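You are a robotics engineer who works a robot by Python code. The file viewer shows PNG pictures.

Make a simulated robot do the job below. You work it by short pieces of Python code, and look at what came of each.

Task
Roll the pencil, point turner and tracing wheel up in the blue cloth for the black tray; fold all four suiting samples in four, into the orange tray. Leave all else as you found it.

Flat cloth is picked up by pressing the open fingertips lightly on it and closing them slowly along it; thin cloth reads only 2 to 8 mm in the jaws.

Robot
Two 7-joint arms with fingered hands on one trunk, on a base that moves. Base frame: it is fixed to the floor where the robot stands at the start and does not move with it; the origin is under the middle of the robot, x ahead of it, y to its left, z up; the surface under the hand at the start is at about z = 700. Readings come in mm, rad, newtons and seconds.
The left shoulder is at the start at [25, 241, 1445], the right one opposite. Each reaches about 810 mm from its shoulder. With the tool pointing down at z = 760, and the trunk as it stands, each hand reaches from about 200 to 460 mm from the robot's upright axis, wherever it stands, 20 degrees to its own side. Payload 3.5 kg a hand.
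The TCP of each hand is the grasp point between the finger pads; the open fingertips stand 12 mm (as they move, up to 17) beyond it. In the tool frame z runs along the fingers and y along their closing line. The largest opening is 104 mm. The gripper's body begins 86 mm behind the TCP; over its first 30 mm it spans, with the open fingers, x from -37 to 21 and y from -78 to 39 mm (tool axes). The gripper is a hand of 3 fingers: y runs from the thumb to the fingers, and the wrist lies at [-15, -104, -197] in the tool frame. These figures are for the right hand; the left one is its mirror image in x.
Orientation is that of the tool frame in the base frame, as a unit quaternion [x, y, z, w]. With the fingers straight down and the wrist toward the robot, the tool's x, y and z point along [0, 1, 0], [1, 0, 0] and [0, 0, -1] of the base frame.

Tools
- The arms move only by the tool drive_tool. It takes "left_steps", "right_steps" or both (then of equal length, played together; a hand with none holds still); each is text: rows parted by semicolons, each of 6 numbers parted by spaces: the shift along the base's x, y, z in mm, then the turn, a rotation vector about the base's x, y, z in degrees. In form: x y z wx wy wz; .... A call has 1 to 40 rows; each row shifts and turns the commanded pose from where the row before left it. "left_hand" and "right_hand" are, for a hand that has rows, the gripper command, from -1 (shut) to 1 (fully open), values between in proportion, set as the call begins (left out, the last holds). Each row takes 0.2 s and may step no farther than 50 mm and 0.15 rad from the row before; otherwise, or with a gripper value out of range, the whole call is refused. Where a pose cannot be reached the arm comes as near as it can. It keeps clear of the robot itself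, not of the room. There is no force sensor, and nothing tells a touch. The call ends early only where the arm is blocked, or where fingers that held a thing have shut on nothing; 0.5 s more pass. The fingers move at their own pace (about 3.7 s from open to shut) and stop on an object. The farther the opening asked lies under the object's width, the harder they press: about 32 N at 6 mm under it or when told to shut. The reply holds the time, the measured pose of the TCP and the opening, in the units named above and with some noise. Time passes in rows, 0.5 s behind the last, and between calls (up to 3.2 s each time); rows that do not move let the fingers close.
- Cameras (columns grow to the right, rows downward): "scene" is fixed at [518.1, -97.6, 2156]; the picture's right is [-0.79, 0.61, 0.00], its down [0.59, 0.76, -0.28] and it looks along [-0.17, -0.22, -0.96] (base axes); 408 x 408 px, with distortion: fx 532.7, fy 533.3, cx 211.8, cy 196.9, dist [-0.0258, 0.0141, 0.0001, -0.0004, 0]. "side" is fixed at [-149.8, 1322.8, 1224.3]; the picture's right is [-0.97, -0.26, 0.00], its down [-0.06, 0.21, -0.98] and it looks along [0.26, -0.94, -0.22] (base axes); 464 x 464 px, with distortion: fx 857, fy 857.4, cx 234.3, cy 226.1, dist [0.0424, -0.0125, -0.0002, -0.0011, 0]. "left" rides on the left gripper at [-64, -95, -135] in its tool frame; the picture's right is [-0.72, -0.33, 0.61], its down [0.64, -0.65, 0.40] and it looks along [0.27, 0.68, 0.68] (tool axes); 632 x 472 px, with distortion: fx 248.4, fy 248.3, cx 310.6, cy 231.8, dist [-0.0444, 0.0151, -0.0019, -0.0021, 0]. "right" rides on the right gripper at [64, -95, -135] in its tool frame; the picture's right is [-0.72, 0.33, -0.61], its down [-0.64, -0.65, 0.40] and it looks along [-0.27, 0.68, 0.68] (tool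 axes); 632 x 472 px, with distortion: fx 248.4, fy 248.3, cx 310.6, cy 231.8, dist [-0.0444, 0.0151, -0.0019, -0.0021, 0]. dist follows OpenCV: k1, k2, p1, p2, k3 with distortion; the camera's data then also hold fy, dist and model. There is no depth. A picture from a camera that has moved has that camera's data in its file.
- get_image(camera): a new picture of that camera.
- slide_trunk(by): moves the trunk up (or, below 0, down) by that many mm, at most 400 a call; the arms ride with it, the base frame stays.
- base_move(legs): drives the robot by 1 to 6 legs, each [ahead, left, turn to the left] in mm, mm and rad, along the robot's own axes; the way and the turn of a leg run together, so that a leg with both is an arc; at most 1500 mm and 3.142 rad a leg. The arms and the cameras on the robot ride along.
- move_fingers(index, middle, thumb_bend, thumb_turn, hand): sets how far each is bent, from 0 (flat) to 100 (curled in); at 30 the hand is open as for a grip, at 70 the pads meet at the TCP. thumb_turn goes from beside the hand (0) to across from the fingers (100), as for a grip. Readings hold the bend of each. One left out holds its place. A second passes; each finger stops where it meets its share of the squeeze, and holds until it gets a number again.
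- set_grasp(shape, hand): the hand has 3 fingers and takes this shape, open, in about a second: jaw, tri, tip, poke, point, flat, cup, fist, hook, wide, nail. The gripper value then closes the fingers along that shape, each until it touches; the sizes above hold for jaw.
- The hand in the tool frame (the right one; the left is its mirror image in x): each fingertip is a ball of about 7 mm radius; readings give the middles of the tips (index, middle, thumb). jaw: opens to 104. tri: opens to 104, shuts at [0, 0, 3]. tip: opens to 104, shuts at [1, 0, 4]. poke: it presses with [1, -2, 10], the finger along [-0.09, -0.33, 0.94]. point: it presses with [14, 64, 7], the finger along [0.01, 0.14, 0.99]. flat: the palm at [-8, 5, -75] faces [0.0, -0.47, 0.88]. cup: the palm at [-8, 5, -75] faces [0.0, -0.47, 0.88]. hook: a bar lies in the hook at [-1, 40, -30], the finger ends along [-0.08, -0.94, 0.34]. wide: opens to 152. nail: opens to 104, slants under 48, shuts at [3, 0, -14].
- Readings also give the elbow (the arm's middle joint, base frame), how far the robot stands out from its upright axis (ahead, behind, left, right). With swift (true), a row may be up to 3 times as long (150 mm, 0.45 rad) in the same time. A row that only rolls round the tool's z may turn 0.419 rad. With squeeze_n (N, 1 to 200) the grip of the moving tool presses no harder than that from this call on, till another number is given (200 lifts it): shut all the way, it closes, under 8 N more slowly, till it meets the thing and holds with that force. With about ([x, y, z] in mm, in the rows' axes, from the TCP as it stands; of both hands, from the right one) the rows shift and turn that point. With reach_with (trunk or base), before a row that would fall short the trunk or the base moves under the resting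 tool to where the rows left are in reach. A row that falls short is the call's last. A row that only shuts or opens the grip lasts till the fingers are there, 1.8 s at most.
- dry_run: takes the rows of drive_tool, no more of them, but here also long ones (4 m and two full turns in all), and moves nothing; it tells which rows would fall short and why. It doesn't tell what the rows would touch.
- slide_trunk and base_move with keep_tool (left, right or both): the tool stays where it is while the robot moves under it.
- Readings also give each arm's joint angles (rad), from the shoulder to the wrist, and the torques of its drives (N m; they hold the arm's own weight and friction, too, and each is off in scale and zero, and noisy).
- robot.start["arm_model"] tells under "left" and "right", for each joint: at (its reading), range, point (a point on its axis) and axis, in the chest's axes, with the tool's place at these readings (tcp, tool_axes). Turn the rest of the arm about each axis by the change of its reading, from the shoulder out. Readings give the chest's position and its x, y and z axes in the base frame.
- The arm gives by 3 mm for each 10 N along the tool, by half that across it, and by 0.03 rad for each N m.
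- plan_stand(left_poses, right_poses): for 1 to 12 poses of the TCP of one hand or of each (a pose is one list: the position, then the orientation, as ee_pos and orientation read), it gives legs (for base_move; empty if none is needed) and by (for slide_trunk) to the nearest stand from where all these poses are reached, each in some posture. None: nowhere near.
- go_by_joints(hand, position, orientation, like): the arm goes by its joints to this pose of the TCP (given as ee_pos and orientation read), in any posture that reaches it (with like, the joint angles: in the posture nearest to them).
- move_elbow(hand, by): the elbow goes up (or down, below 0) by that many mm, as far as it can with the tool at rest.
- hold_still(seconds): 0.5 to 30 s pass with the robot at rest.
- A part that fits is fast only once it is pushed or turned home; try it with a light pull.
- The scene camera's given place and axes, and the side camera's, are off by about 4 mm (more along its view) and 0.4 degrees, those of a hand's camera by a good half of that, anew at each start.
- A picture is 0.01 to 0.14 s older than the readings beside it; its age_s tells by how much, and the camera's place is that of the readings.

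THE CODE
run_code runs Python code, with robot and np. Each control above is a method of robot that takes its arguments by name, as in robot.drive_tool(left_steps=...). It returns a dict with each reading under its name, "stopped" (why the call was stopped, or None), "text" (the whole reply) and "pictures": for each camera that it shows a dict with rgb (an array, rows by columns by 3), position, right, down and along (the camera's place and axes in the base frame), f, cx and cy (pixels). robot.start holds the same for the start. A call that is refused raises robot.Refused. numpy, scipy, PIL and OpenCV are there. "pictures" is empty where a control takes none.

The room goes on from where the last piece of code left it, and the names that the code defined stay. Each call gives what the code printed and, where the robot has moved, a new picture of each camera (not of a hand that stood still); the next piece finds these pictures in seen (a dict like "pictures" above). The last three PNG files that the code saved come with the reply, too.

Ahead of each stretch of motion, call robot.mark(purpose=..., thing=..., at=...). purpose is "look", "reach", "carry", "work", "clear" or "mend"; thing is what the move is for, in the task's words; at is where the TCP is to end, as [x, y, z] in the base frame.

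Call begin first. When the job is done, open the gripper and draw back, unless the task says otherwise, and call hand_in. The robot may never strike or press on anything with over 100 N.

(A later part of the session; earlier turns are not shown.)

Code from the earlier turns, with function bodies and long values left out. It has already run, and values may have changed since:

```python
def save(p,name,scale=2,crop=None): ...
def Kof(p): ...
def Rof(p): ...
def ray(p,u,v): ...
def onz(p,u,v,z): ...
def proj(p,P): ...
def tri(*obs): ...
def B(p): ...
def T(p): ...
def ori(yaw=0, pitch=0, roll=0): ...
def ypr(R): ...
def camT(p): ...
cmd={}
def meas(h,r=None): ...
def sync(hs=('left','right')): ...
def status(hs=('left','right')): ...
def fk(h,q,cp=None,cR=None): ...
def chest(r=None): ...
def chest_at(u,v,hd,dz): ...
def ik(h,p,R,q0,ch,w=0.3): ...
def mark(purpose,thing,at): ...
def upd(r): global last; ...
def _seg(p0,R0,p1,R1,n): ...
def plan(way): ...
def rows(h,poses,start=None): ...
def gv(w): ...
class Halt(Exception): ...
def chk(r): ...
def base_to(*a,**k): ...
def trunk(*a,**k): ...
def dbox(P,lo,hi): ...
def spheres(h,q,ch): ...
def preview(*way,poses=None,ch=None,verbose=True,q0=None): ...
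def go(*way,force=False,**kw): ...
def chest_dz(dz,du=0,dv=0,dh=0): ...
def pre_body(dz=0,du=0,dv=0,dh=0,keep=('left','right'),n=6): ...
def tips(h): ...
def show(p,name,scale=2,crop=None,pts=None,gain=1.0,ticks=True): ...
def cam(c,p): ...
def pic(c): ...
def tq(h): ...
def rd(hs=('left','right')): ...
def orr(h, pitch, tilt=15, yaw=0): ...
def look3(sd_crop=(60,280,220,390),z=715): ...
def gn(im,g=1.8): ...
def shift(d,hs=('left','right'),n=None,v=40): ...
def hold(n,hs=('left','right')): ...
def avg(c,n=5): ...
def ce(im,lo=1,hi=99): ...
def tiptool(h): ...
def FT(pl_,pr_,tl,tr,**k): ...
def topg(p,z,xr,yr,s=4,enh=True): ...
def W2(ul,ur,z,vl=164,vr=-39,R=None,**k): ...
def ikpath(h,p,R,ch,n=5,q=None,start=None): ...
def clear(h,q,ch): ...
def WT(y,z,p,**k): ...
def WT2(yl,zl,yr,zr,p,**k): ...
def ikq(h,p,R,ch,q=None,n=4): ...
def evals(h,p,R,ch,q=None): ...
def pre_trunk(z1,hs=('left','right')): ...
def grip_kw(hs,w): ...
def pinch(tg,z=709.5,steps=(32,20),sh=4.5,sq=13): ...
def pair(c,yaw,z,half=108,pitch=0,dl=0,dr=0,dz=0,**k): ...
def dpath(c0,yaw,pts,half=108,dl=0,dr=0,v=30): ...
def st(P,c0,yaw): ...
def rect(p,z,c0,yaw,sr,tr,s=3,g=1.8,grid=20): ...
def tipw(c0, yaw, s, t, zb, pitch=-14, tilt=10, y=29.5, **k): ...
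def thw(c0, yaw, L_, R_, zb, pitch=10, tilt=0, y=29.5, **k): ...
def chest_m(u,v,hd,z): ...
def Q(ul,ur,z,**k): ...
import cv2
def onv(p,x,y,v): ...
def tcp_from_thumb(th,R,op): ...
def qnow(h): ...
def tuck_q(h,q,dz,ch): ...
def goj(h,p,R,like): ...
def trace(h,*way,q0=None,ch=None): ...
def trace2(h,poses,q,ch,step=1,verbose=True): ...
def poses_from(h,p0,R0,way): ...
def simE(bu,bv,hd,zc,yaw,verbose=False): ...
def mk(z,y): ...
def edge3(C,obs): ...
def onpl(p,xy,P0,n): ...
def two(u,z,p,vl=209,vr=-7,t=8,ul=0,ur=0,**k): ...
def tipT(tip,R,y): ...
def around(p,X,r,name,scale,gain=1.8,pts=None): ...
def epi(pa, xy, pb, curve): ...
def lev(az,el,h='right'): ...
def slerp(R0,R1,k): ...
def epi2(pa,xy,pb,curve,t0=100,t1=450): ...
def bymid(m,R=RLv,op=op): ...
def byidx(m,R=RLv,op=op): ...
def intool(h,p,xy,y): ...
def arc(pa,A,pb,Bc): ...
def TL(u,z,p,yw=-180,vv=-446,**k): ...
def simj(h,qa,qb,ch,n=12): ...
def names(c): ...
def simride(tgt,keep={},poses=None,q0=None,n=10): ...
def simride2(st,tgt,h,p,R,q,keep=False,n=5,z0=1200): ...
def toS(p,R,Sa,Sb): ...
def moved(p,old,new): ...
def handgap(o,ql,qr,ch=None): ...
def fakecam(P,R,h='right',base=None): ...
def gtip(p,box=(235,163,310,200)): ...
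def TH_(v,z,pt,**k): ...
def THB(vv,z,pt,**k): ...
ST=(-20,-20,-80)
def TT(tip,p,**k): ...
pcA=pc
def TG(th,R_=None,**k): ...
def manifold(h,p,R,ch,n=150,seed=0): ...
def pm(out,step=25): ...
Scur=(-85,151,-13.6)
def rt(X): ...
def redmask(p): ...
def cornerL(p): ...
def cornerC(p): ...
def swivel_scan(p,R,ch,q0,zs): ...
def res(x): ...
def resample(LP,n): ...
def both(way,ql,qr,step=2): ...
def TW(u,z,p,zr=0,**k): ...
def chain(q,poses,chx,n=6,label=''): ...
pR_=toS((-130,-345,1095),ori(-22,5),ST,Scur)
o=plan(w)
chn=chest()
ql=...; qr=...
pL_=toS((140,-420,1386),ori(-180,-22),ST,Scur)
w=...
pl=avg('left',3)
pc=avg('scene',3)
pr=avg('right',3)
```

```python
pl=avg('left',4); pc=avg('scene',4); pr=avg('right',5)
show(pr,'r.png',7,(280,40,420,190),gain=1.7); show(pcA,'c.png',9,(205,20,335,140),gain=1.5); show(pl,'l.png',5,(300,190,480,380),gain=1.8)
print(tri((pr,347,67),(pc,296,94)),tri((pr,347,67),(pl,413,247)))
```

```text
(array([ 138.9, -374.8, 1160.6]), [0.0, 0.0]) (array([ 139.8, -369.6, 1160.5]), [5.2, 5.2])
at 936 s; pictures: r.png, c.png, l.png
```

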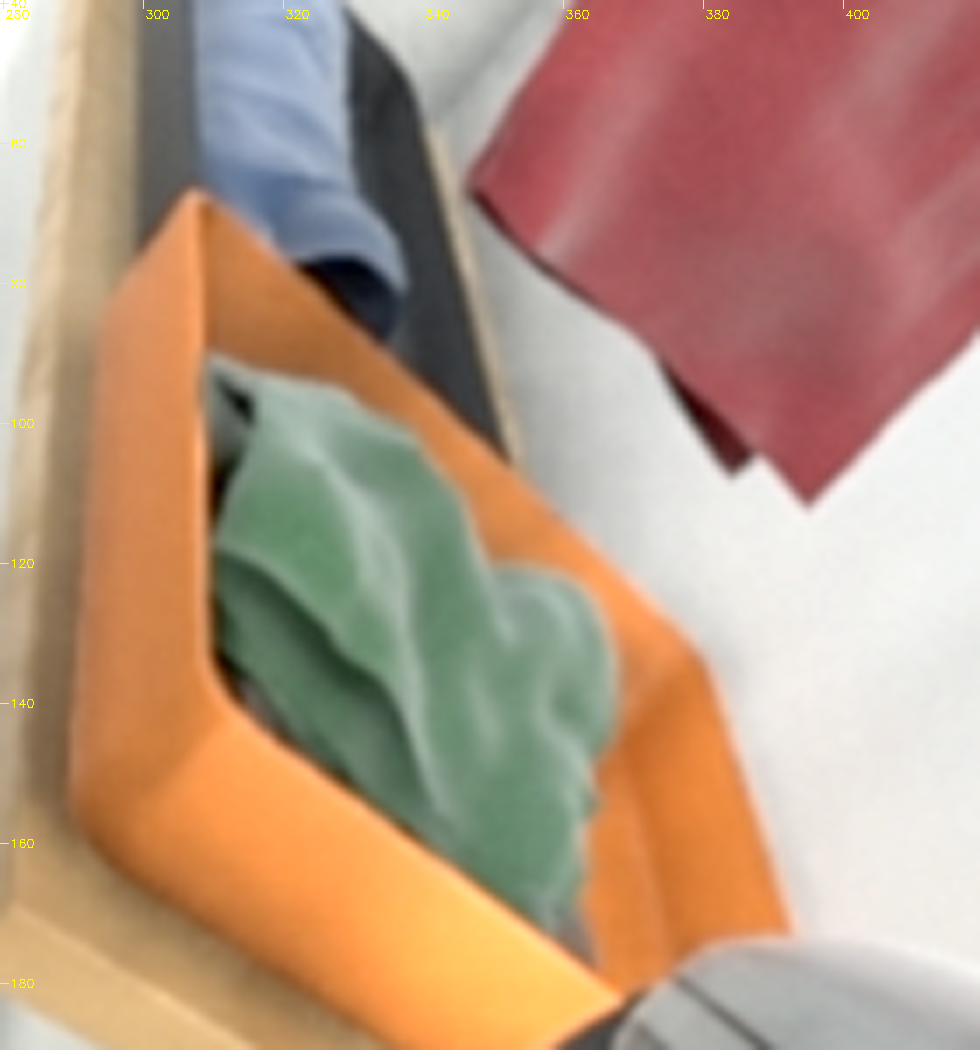

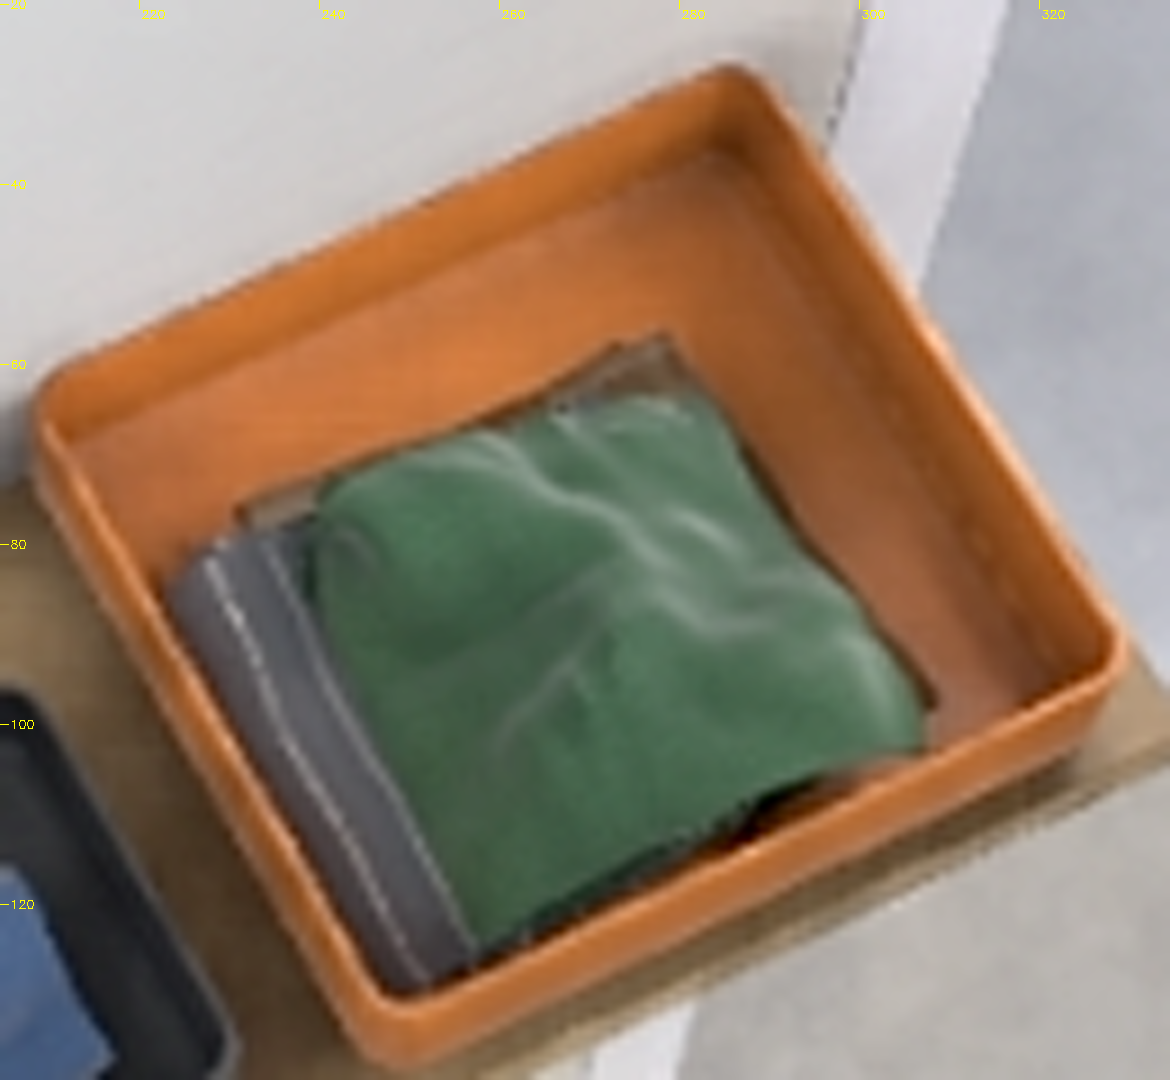

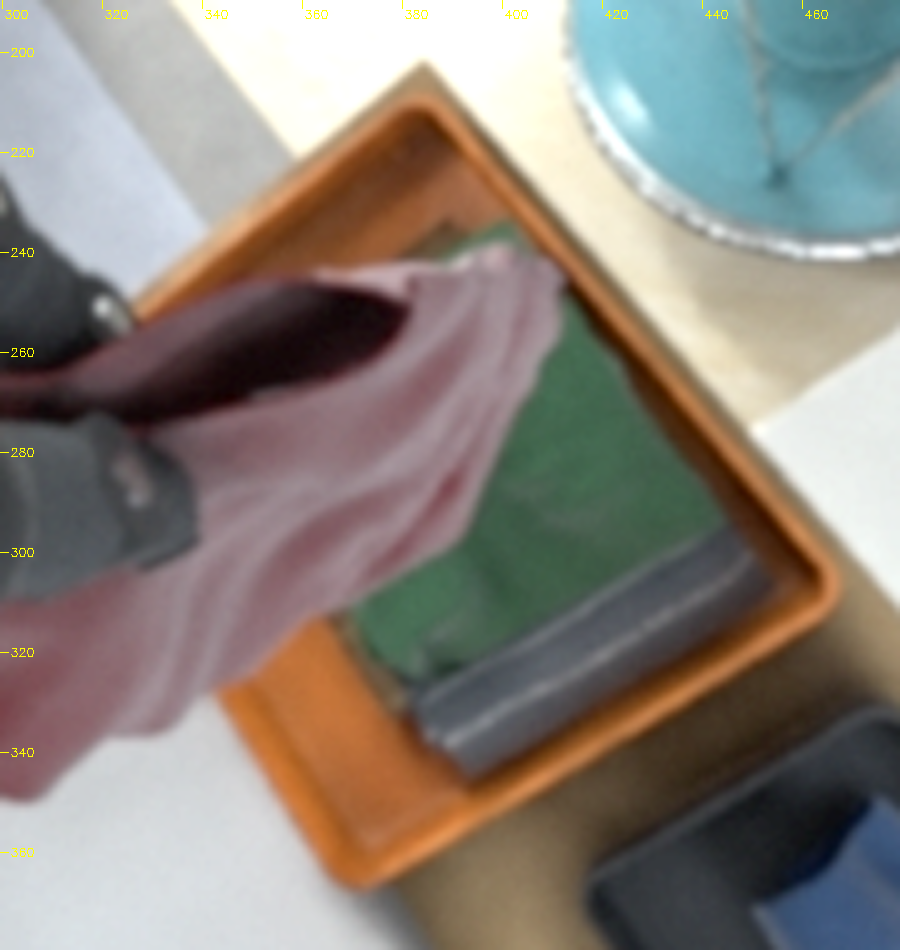

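```python
for xy in [(395,112),(384,107.5),(370,88)]:
    o,d=ray(pr,*xy); print(xy,[(o+d*(uu-o[0])/d[0]).round() for uu in (120,140,160,180)])
print(epi2(pr,(384,107.5),pc,[(261,66),(265,76),(280,86)],200,600), epi2(pr,(384,107.5),pl,[(393,297),(380,304),(365,312),(350,322)],200,600))
print('green corner',tri((pr,310.5,118),(pcA,307,102.5)),tri((pr,310.5,118),(pl,401,234)))
sil=[(310,90),(322,93),(338,101),(346,110),(350,120),(360,121),(366,128),(368,138),(364,150),(362,166)]
for xy in [(246,76),(255,70),(283,89),(275,80),(262,73),(300,95),(270,95),(258,120),(250,100)]:
    o,d=ray(pcA,*xy); zs=np.arange(1080,1135,1.); X=o+((zs-o[2])/d[2])[:,None]*d; uv=proj(pr,X)
    poly=np.array(sil+[(310,166)],np.float32); ins=[cv2.pointPolygonTest(poly,(float(a),float(b)),False)>=0 for a,b in uv]
    zi=zs[ins]; print(xy,'max z',zi.max() if len(zi) else None,X[np.argmax(zs==zi.max())].round() if len(zi) else '')
```

```text
(395, 112) [array([ 120., -459., 1168.]), array([ 140., -471., 1165.]), array([ 160., -484., 1161.]), array([ 180., -497., 1158.])]
(384, 107.5) [array([ 120., -442., 1162.]), array([ 140., -454., 1158.]), array([ 160., -466., 1155.]), array([ 180., -478., 1151.])]
(370, 88) [array([ 120., -408., 1166.]), array([ 140., -417., 1163.]), array([ 160., -427., 1159.]), array([ 180., -437., 1156.])]
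(array([ 168. , -470.5, 1153.2]), 1.1, array([261.,  66.])) (array([ 178.1, -476.5, 1151.3]), 0.1, array([368.8, 309.9]))
green corner (array([ 102.6, -369.8, 1095.8]), [0.4, 0.4]) (array([ 104.7, -368.4, 1094.9]), [1.7, 1.7])
(246, 76) max z 1106.0 [ 194. -484. 1106.]
(255, 70) max z 1106.0 [ 169. -487. 1106.]
(283, 89) max z 1120.0 [ 142. -413. 1120.]
(275, 80) max z 1117.0 [ 146. -441. 1117.]
(262, 73) max z 1115.0 [ 162. -470. 1115.]
(300, 95) max z 1127.0 [ 119. -381. 1127.]
(270, 95) max z 1113.0 [ 172. -416. 1113.]
(258, 120) max z 1086.0 [ 215. -386. 1086.]
(250, 100) max z 1101.0 [ 212. -431. 1101.]
at 936 s; pictures: none, as the robot has not moved
```

```python
mark('work','red suiting sample',(106,-425,1352))
w=[TL(106,1353,-37,-187,-425,v=10,w=0.06)]
preview(*w); go(*w); status(['left'])
upd(robot.hold_still(seconds=0.6))
pl=avg('left',3); pc=avg('scene',3); pr=avg('right',4)
show(pr,'r.png',6,(280,30,440,200),gain=1.7); show(pc,'c.png',8,(235,0,345,125),gain=1.5); show(pl,'l.png',4,(220,170,470,400),gain=1.8)
```

```text
left 5 rows; clearance (55, 'rwall', 11, 0) ik err 0.0 end elbow [ 303. -293. 1514.] q [ 1.6   0.2  -1.36  1.51 -1.56  1.78  2.58] ext 463
left pos [ 105.8 -425.3 1353.2] ypr [173.1 -36.7   0.3] err [-0.2 -0.3  0.2] w 0.0 elbow [ 305. -293. 1521.] q [ 1.63  0.21 -1.4   1.51 -1.53  1.75  2.58]
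t 937.9 base [-25. -21.] -79.6 chest [ -23.  -26. 1501.] stopped None
at 939 s; pictures: scene, left, side, r.png, c.png, l.png
```

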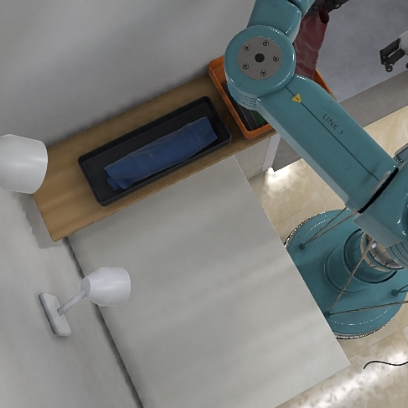

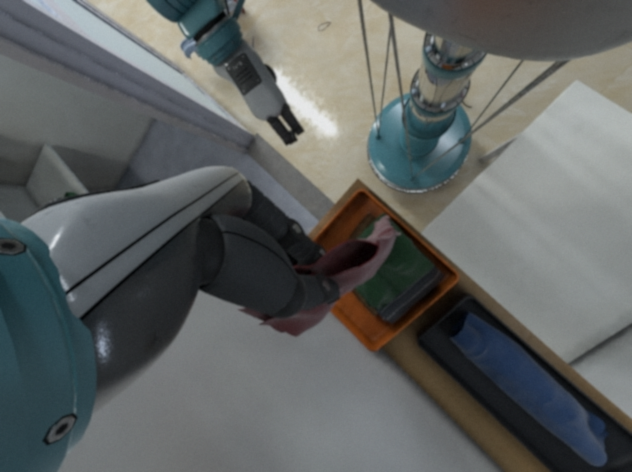

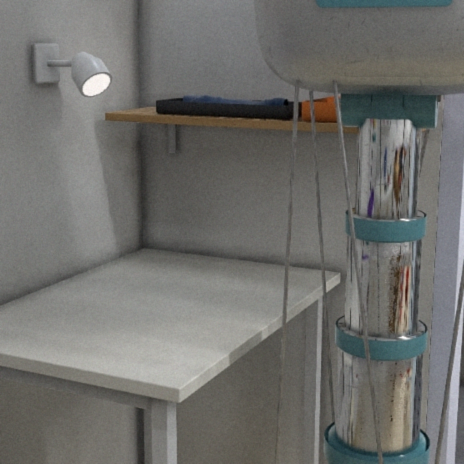

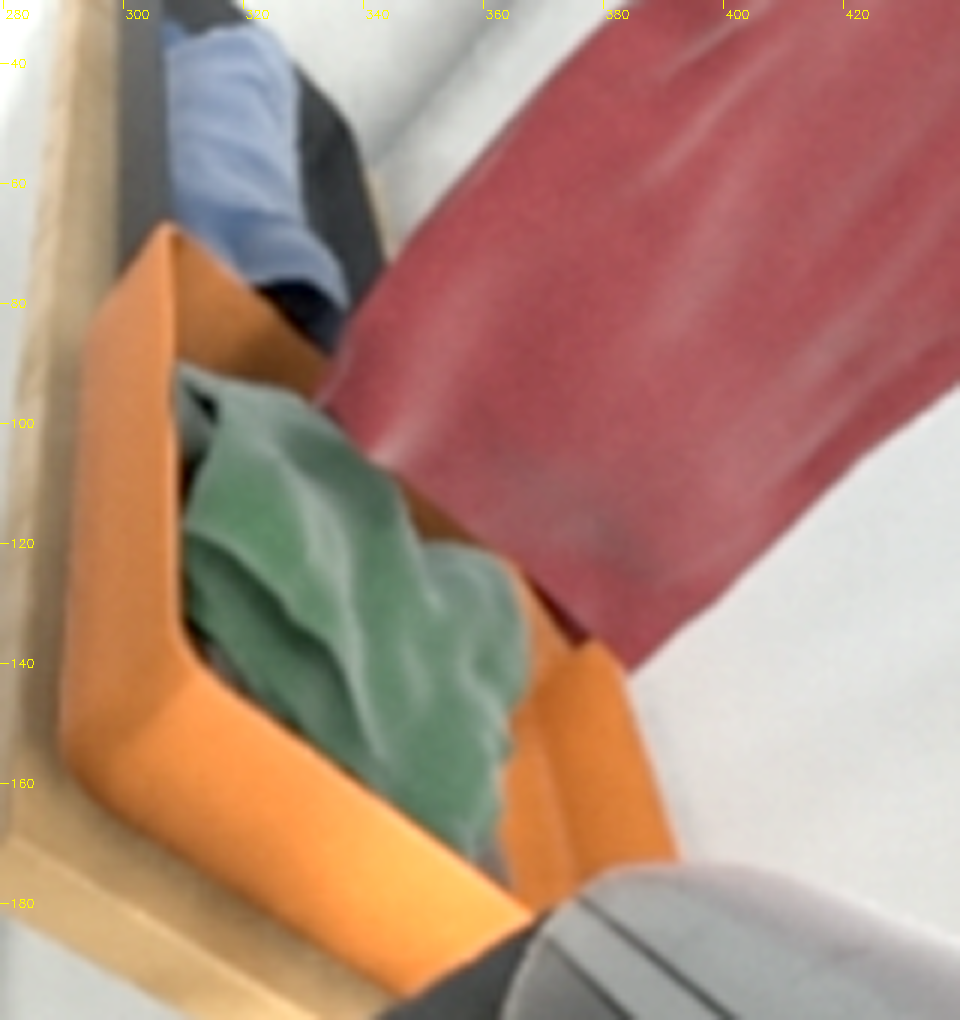

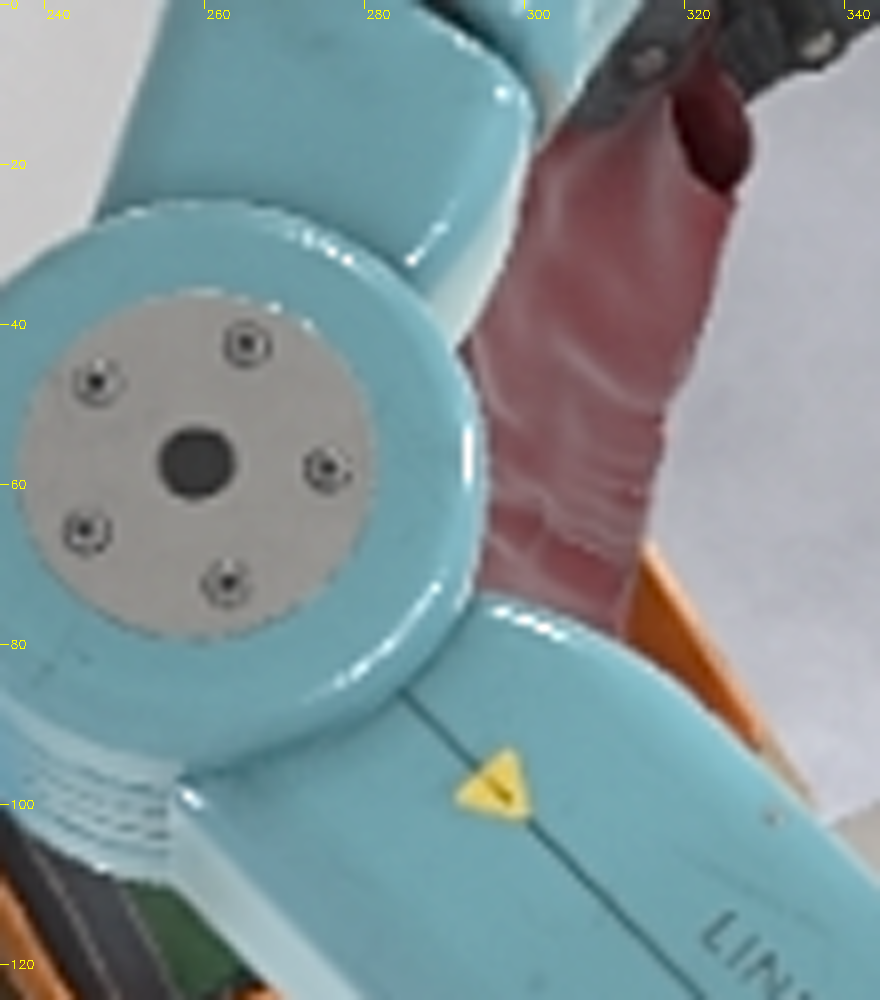

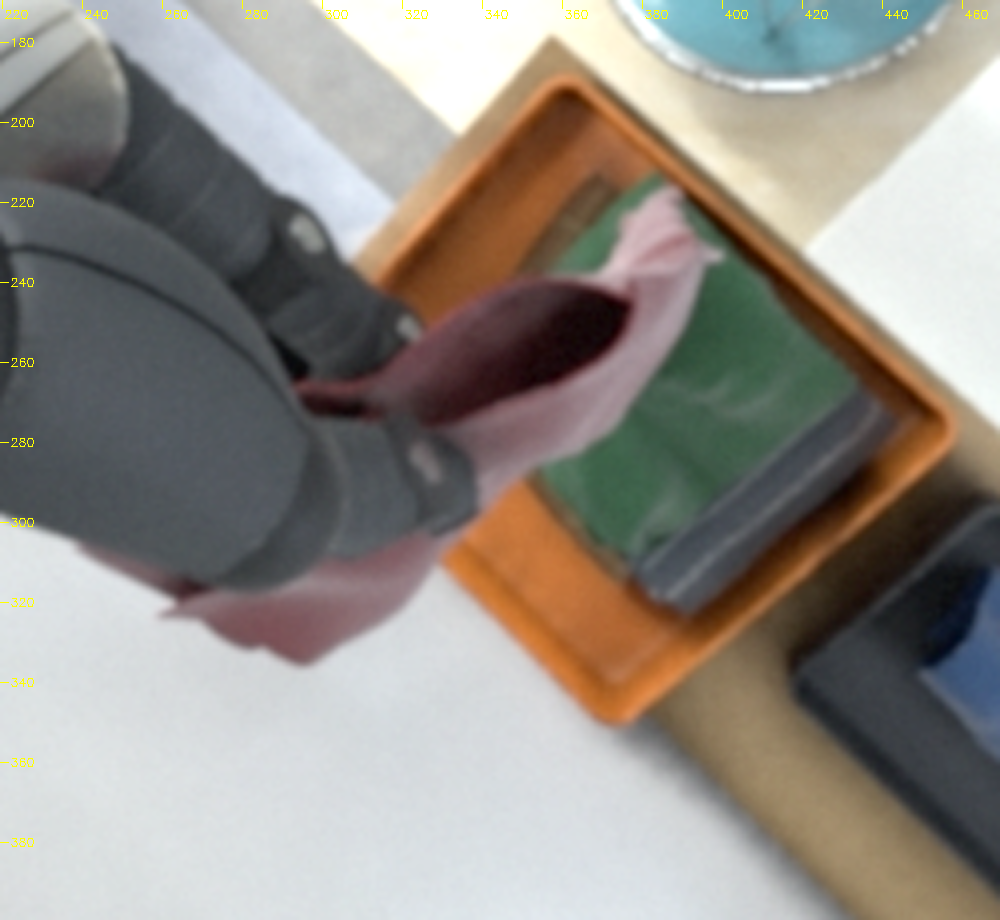

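```python
print(tri((pr,333,98),(pl,400,233)))
for xy in [(384.5,142),(376,137),(360,119),(345,108)]:
    o,d=ray(pr,*xy); print(xy,[(o+d*(uu-o[0])/d[0]).round() for uu in (90,110,130,150)])
print([proj(pl,np.array([[uu,-465,1125.]])).round() for uu in (100,120,140)])
```

```text
(array([ 140.7, -379.8, 1122.5]), [8.7, 8.7])
(384.5, 142) [array([  90., -464., 1139.]), array([ 110., -479., 1133.]), array([ 130., -494., 1127.]), array([ 150., -509., 1122.])]
(376, 137) [array([  90., -449., 1136.]), array([ 110., -463., 1130.]), array([ 130., -476., 1124.]), array([ 150., -490., 1119.])]
(360, 119) [array([  90., -413., 1139.]), array([ 110., -424., 1134.]), array([ 130., -435., 1128.]), array([ 150., -446., 1122.])]
(345, 108) [array([  90., -388., 1137.]), array([ 110., -398., 1131.]), array([ 130., -407., 1125.]), array([ 150., -417., 1119.])]
[array([[338., 256.]]), array([[347., 265.]]), array([[356., 274.]])]
at 939 s; pictures: none, as the robot has not moved
```

```python
mark('work','red suiting sample',(215,-435,1218))
w=[TL(90,1343,-38,-187,-423,v=9),TL(89,1331,-38,-187,-423,v=7),TL(99,1317,-38,-186,-423,v=9),TL(127,1293,-38,-185,-425,v=12),TL(166,1266,-36,-184,-428,v=13),TL(201,1241,-33,-183,-432,v=13),TL(214,1219,-30,-182,-435,v=10)]
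preview(*w); go(*w); status(['left'])
pl=avg('left',3); pc=avg('scene',3); pr=avg('right',4)
show(pr,'r.png',6,(280,30,440,200),gain=1.7); show(pc,'c.png',8,(205,10,345,140),gain=1.5); show(pl,'l.png',4,(200,120,470,380),gain=1.8)
```

```text
left 22 rows; clearance (45, 'rwall', 11, 21) ik err 0.0 end elbow [ 394. -243. 1444.] q [ 1.35  0.54 -1.44  1.57 -1.68  1.5   2.37] ext 451
left pos [ 214.7 -435.9 1218.8] ypr [ 1.78e+02 -2.98e+01  1.00e-01] err [ 0.7 -0.9 -0.2] w 0.0 elbow [ 394. -244. 1455.] q [ 1.4   0.55 -1.51  1.57 -1.64  1.45  2.37]
t 943.6 base [-25. -21.] -79.6 chest [ -23.  -26. 1501.] stopped None
at 944 s; pictures: scene, left, side, r.png, c.png, l.png
```

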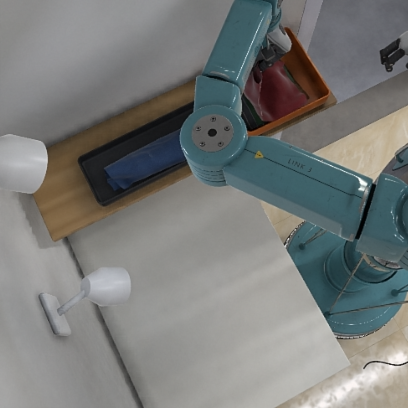

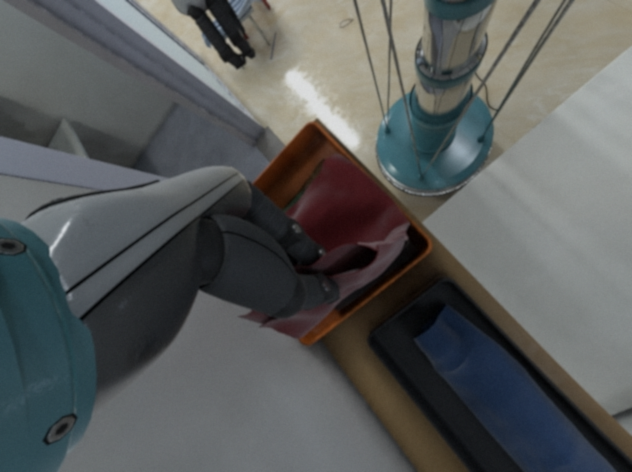

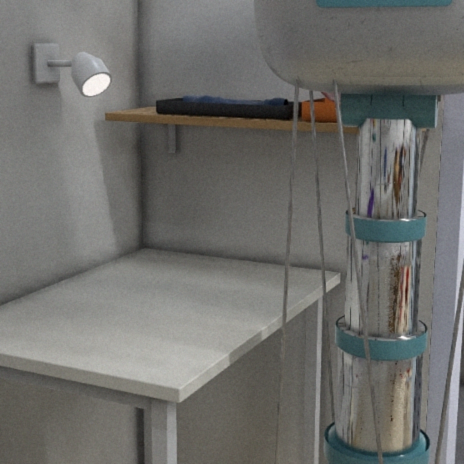

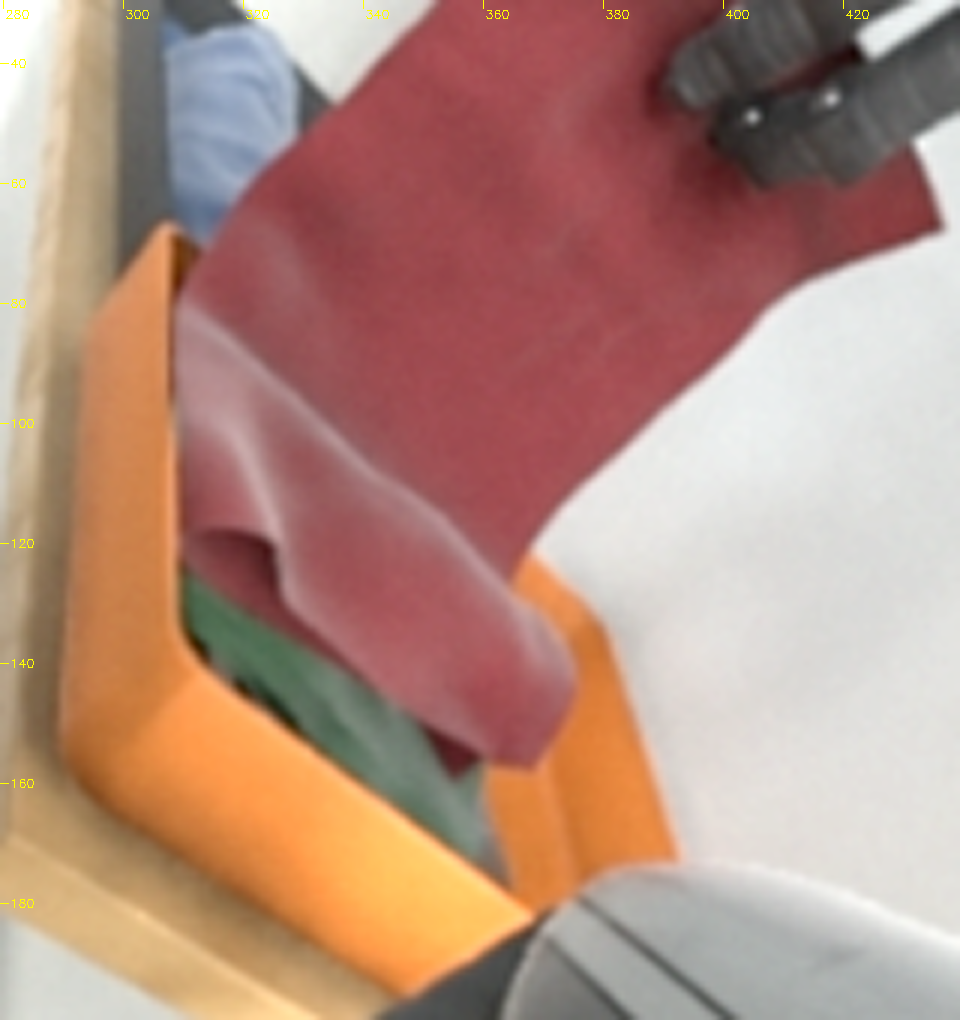

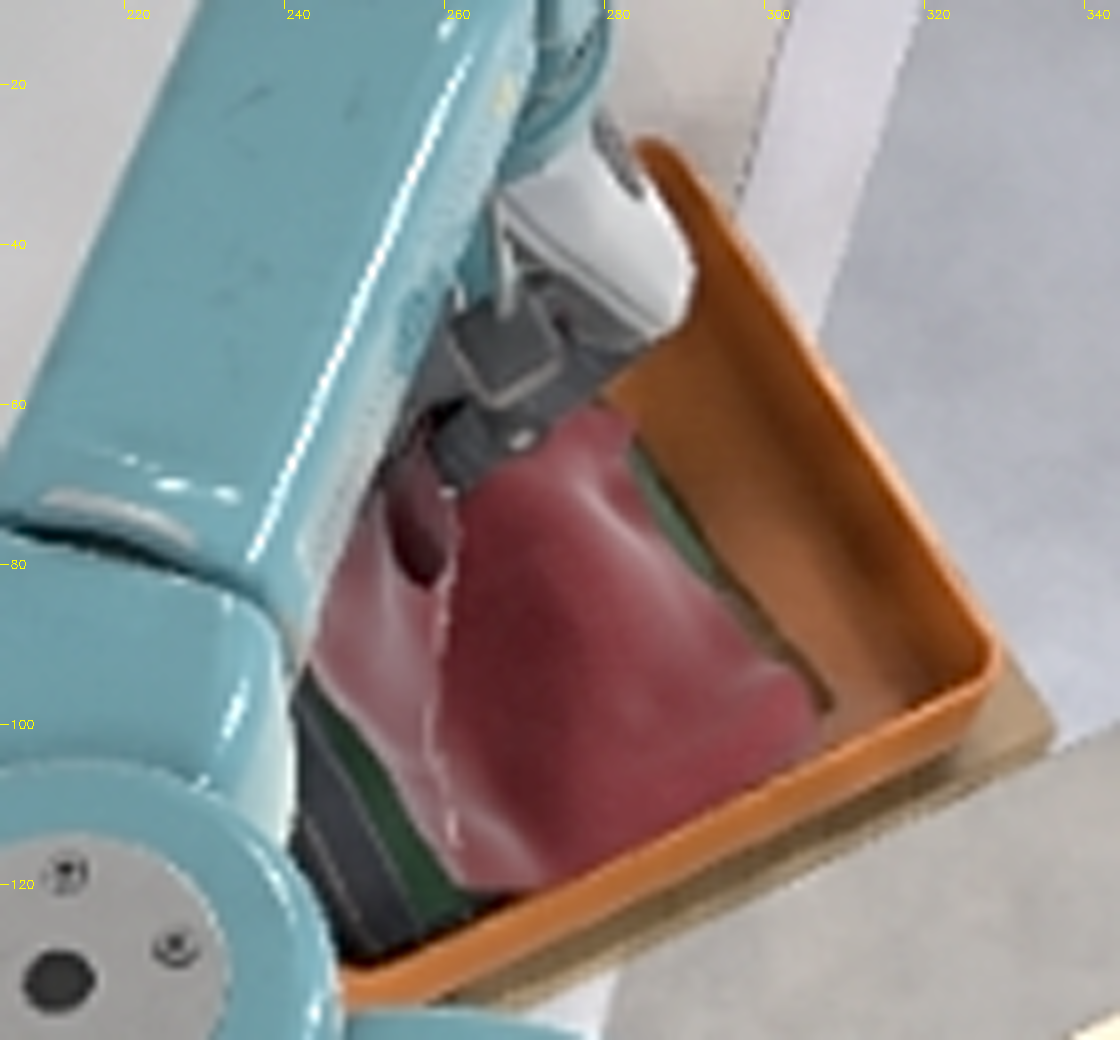

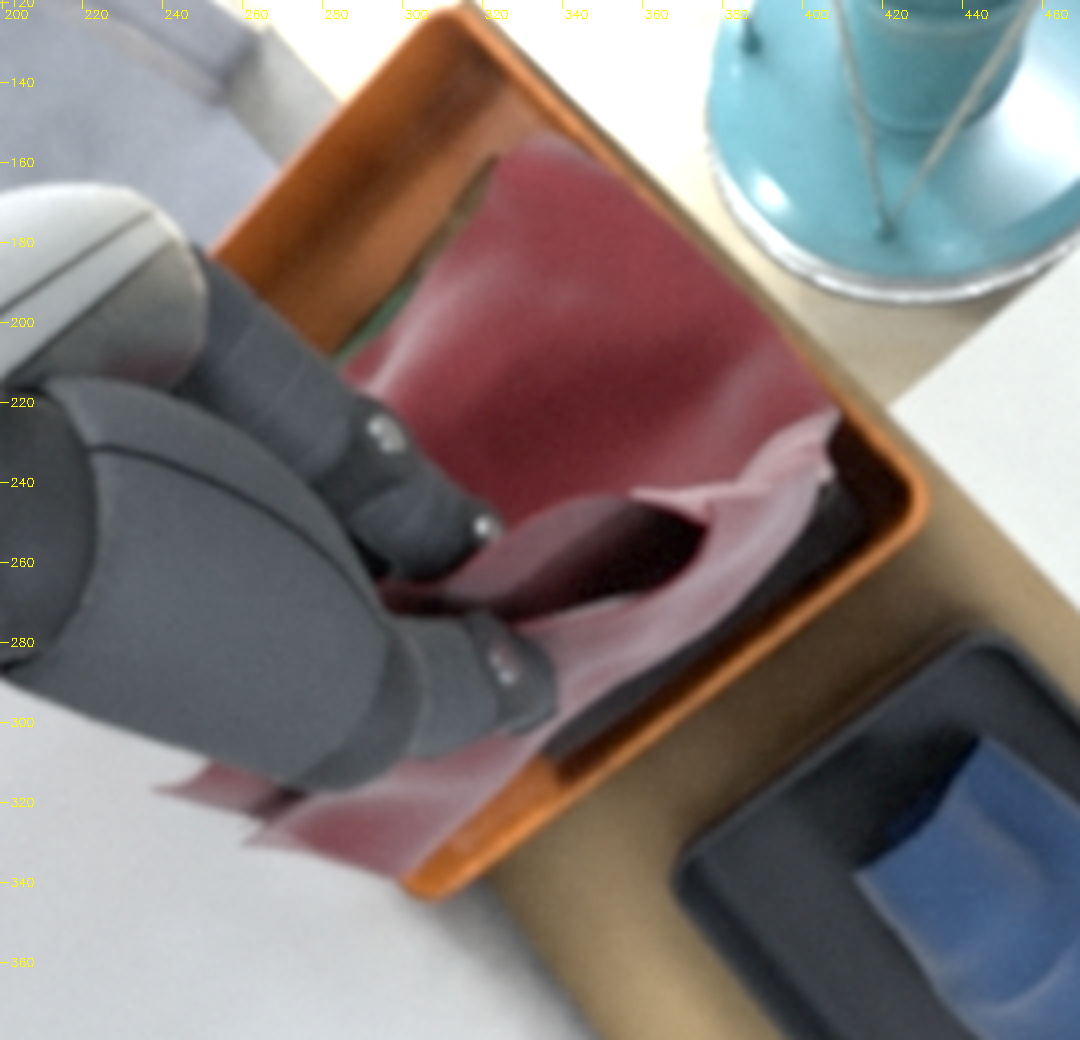

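```python
print('near',tri((pr,310,121),(pc,306.5,101)),tri((pr,310,121),(pl,336,153)))
print('far top',tri((pr,368,158),(pc,283.5,63)),tri((pr,369,157),(pc,280,60.5)))
endS=[(306.5,100),(304,94),(300,92),(295,85),(289,77),(284,68),(283,62)]
for xy in [(318,117.5),(325,121),(328,131),(340,142),(350,149),(360,156),(368,158),(356,159)]: print(xy,epi2(pr,xy,pc,endS,150,450))
print('wing tip',tri((pr,437,67.5),(pl,237,317)))
```

```text
near (array([ 101.2, -372.9, 1093.1]), [1.8, 1.8]) (array([ 100.1, -368.3, 1093.1]), [2.2, 2.2])
far top (array([ 102.2, -476.4, 1102.1]), [0.9, 0.9]) (array([ 107.8, -482.7, 1102.9]), [1.4, 1.4])
(318, 117.5) (array([ 102.6, -376.5, 1102.2]), 0.1, array([306. ,  98.8]))
(325, 121) (array([ 101.6, -386.4, 1104.8]), 0.1, array([304.2,  94.5]))
(328, 131) (array([ 103.3, -400.3, 1096.1]), 0.1, array([299.7,  91.6]))
(340, 142) (array([ 104.4, -426. , 1093.9]), 0.1, array([293.5,  82.9]))
(350, 149) (array([ 105.8, -446.6, 1094.4]), 0.1, array([288.2,  75.6]))
(360, 156) (array([ 105.2, -467.3, 1095.8]), 0.1, array([284. ,  67.8]))
(368, 158) (array([ 102.8, -477.7, 1102.2]), 0.0, array([283. ,  62.2]))
(356, 159) (array([ 103.1, -465.3, 1089.2]), 0.0, array([284.9,  69.6]))
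wing tip (array([ 198.5, -498.8, 1235.1]), [0.5, 0.5])
at 944 s; pictures: none, as the robot has not moved
```

```python
mark('work','red suiting sample',(131,-432,1143))
w=[TL(202,1211,-30,-181,-434,v=10),TL(177,1196,-30,-180,-433,v=12),TL(153,1174,-30,-180,-432,v=12),TL(138,1154,-30,-180,-432,v=10),TL(131,1143,-30,-180,-432,v=7)]
preview(*w); go(*w); status(['left'])
pl=avg('left',3); pc=avg('scene',3); pr=avg('right',4)
show(pr,'r.png',6,(280,30,440,200),gain=1.7); show(pc,'c.png',8,(205,10,345,140),gain=1.5); show(pl,'l.png',3,(180,120,560,440),gain=1.8)
```

```text
left 13 rows; clearance (46, 'rwall', 11, 0) ik err 0.0 end elbow [ 333. -273. 1429.] q [ 1.34  0.31 -1.68  1.44 -1.7   1.26  2.54] ext 474
left pos [ 132.  -432.6 1143.3] ypr [-180.   -30.    -0.2] err [ 1.  -0.6  0.3] w 0.0 elbow [ 333. -268. 1413.] q [ 1.27  0.32 -1.58  1.44 -1.77  1.33  2.52]
t 946.5 base [-25. -21.] -79.6 chest [ -23.  -26. 1501.] stopped None
at 947 s; pictures: scene, left, side, r.png, c.png, l.png
```

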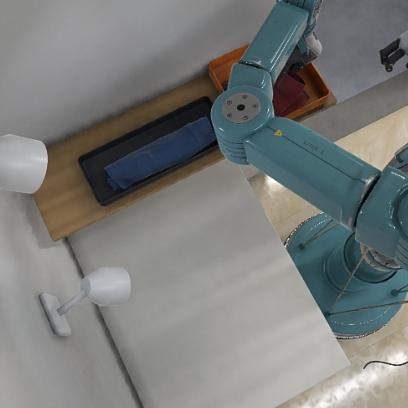

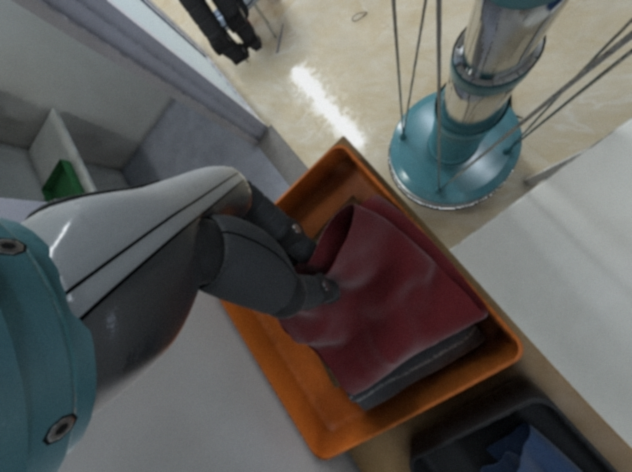

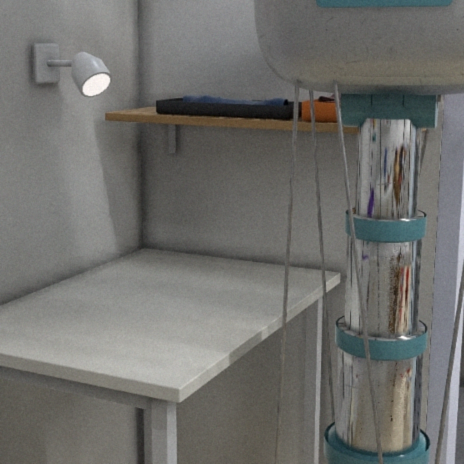

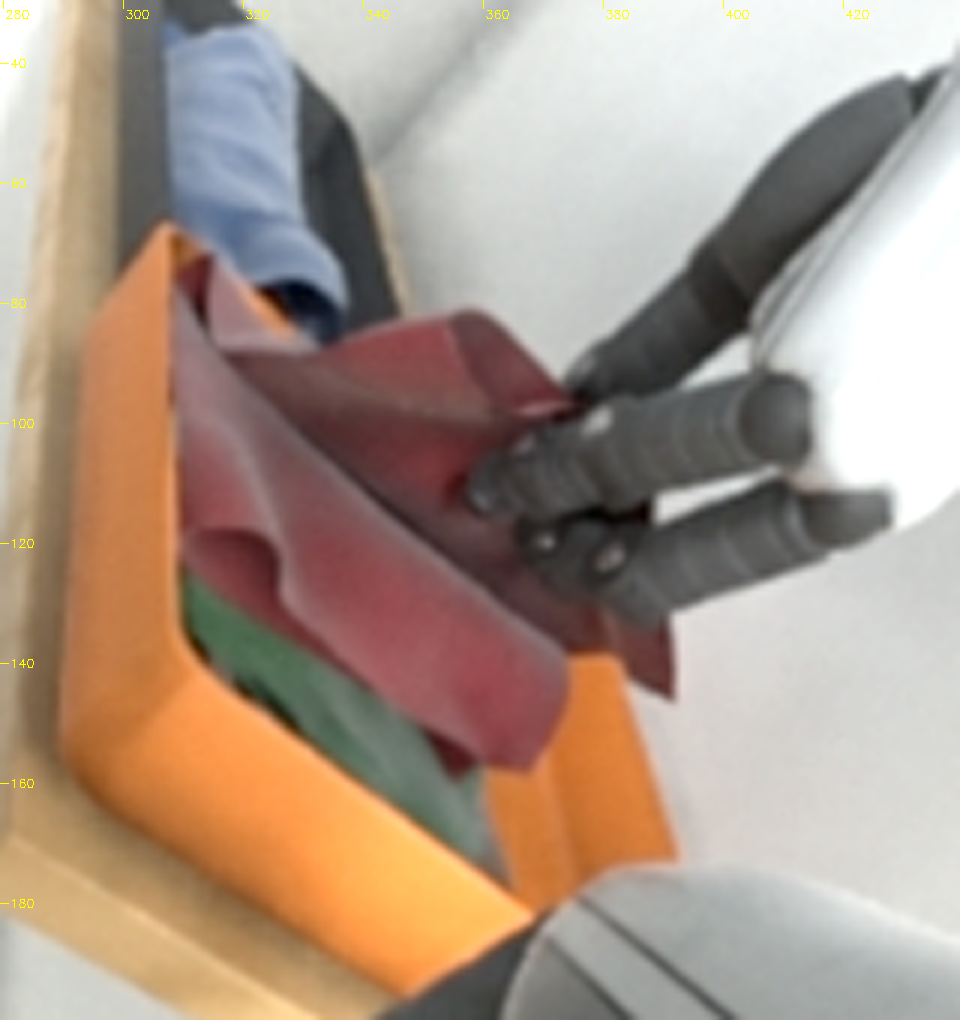

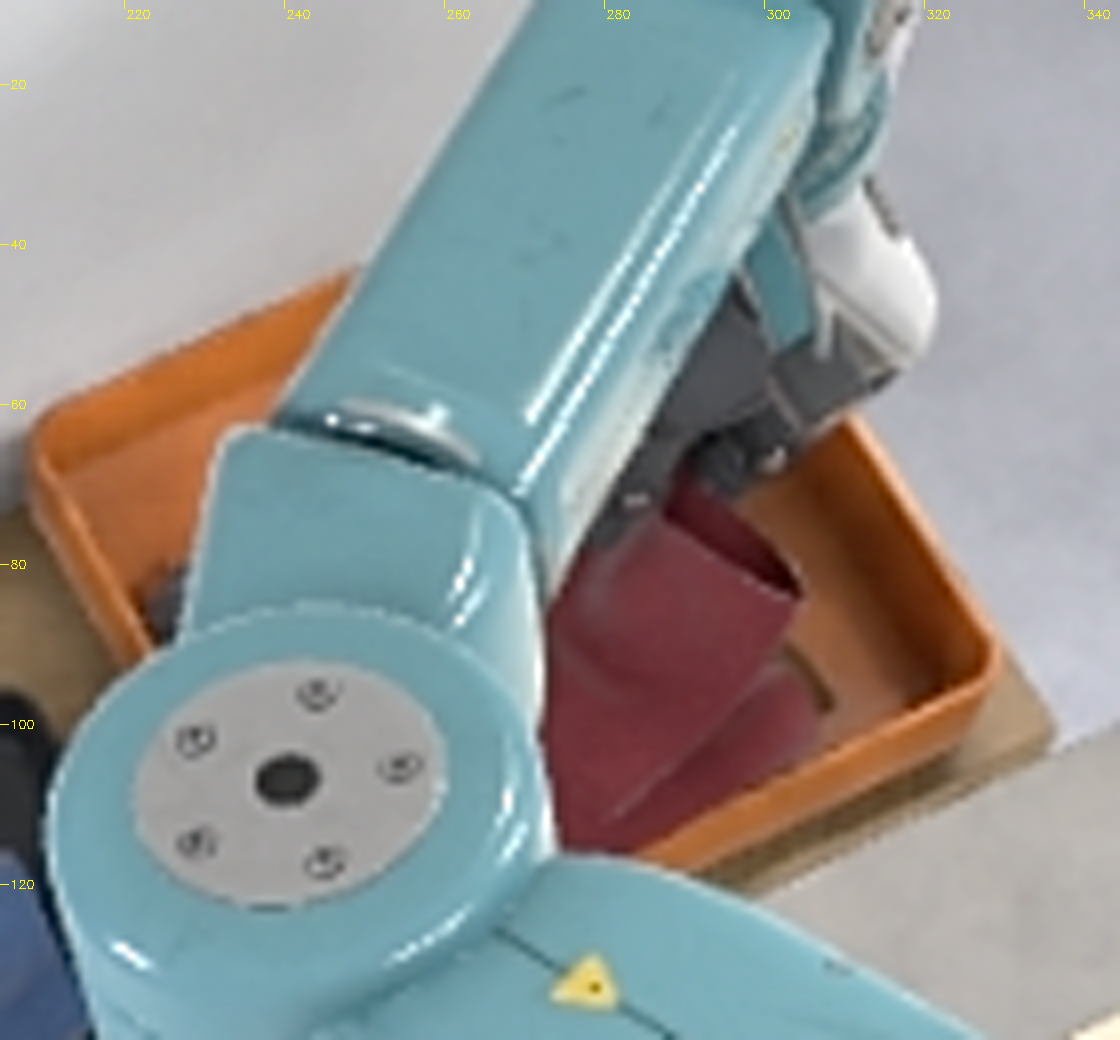

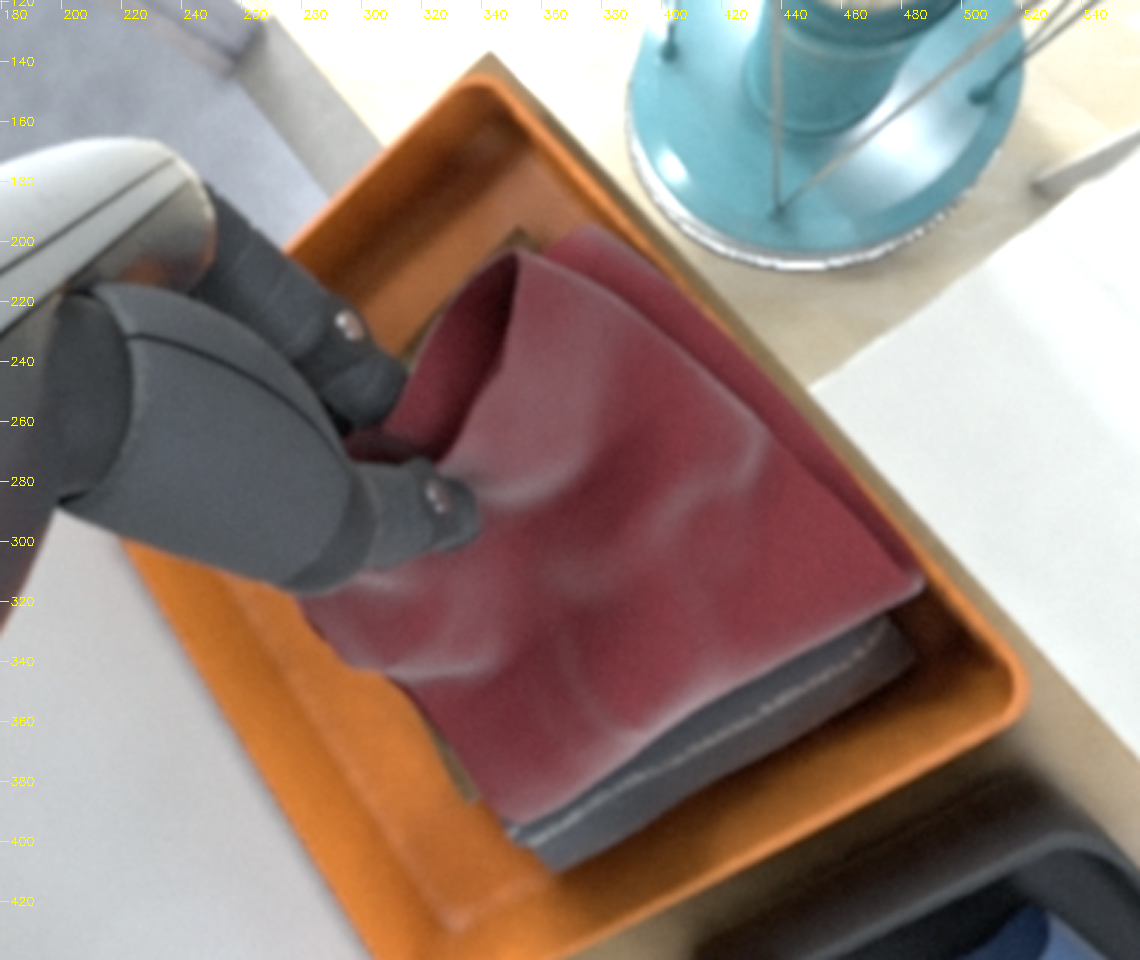

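```python
print('held corner',tri((pl,352,203),(pc,304.5,83.5),(pr,356,82)))
print('fold near',tri((pl,487,314),(pr,314,72)))
print('free tip',[ (lambda o,d:(o+d*(uu-o[0])/d[0]).round())(*ray(pr,392,146)) for uu in (105,115,125)])
print([onz(pl,*xy,1100).round() for xy in [(487,314),(440,340),(395,363),(350,394)]])
print(tips('left').round())
```

```text
held corner (array([ 111.3, -383.8, 1162. ]), [3.9, 3.1, 1.3])
fold near (array([ 218.2, -365.9, 1109.4]), [3.8, 3.8])
free tip [array([ 105., -490., 1138.]), array([ 115., -497., 1135.]), array([ 125., -505., 1132.])]
[array([ 223., -362., 1100.]), array([ 221., -400., 1100.]), array([ 219., -440., 1100.]), array([ 221., -488., 1100.])]
[[ 131. -425. 1139.]
 [ 134. -443. 1140.]
 [ 142. -433. 1145.]]
at 947 s; pictures: none, as the robot has not moved
```

```python
mark('clear','red suiting sample',(100,-432,1180))
w=[TL(130,1142,-30,-180,-432,n=2),TL(130,1144,-30,-180,-432,n=2),TT((97,-432,1126),-27,n=3),TT((83,-432,1128),-22,n=2),TT((80,-432,1165),-12,n=3)]
preview(*w); go(*w,L=30); status(['left'])
pl=avg('left',3); pc=avg('scene',3); pr=avg('right',4)
show(pr,'r.png',6,(280,30,440,200),gain=1.7); show(pc,'c.png',8,(205,10,345,140),gain=1.5); show(pl,'l.png',3,(200,140,580,460),gain=1.8)
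```

```text
left 12 rows; clearance (48, 'rwall', 11, 0) ik err 0.0 end elbow [ 362. -252. 1409.] q [ 1.24  0.42 -1.45  1.51 -1.59  1.19  2.41] ext 462
left pos [ 101.5 -432.5 1173.8] ypr [-180.   -11.8   -0. ] err [ 0.9 -0.5  0.3] w 30.5 elbow [ 361. -251. 1404.] q [ 1.22  0.42 -1.42  1.51 -1.61  1.21  2.4 ]
t 950.3 base [-25. -21.] -79.6 chest [ -23.  -26. 1501.] stopped None
at 950 s; pictures: scene, left, side, r.png, c.png, l.png
```

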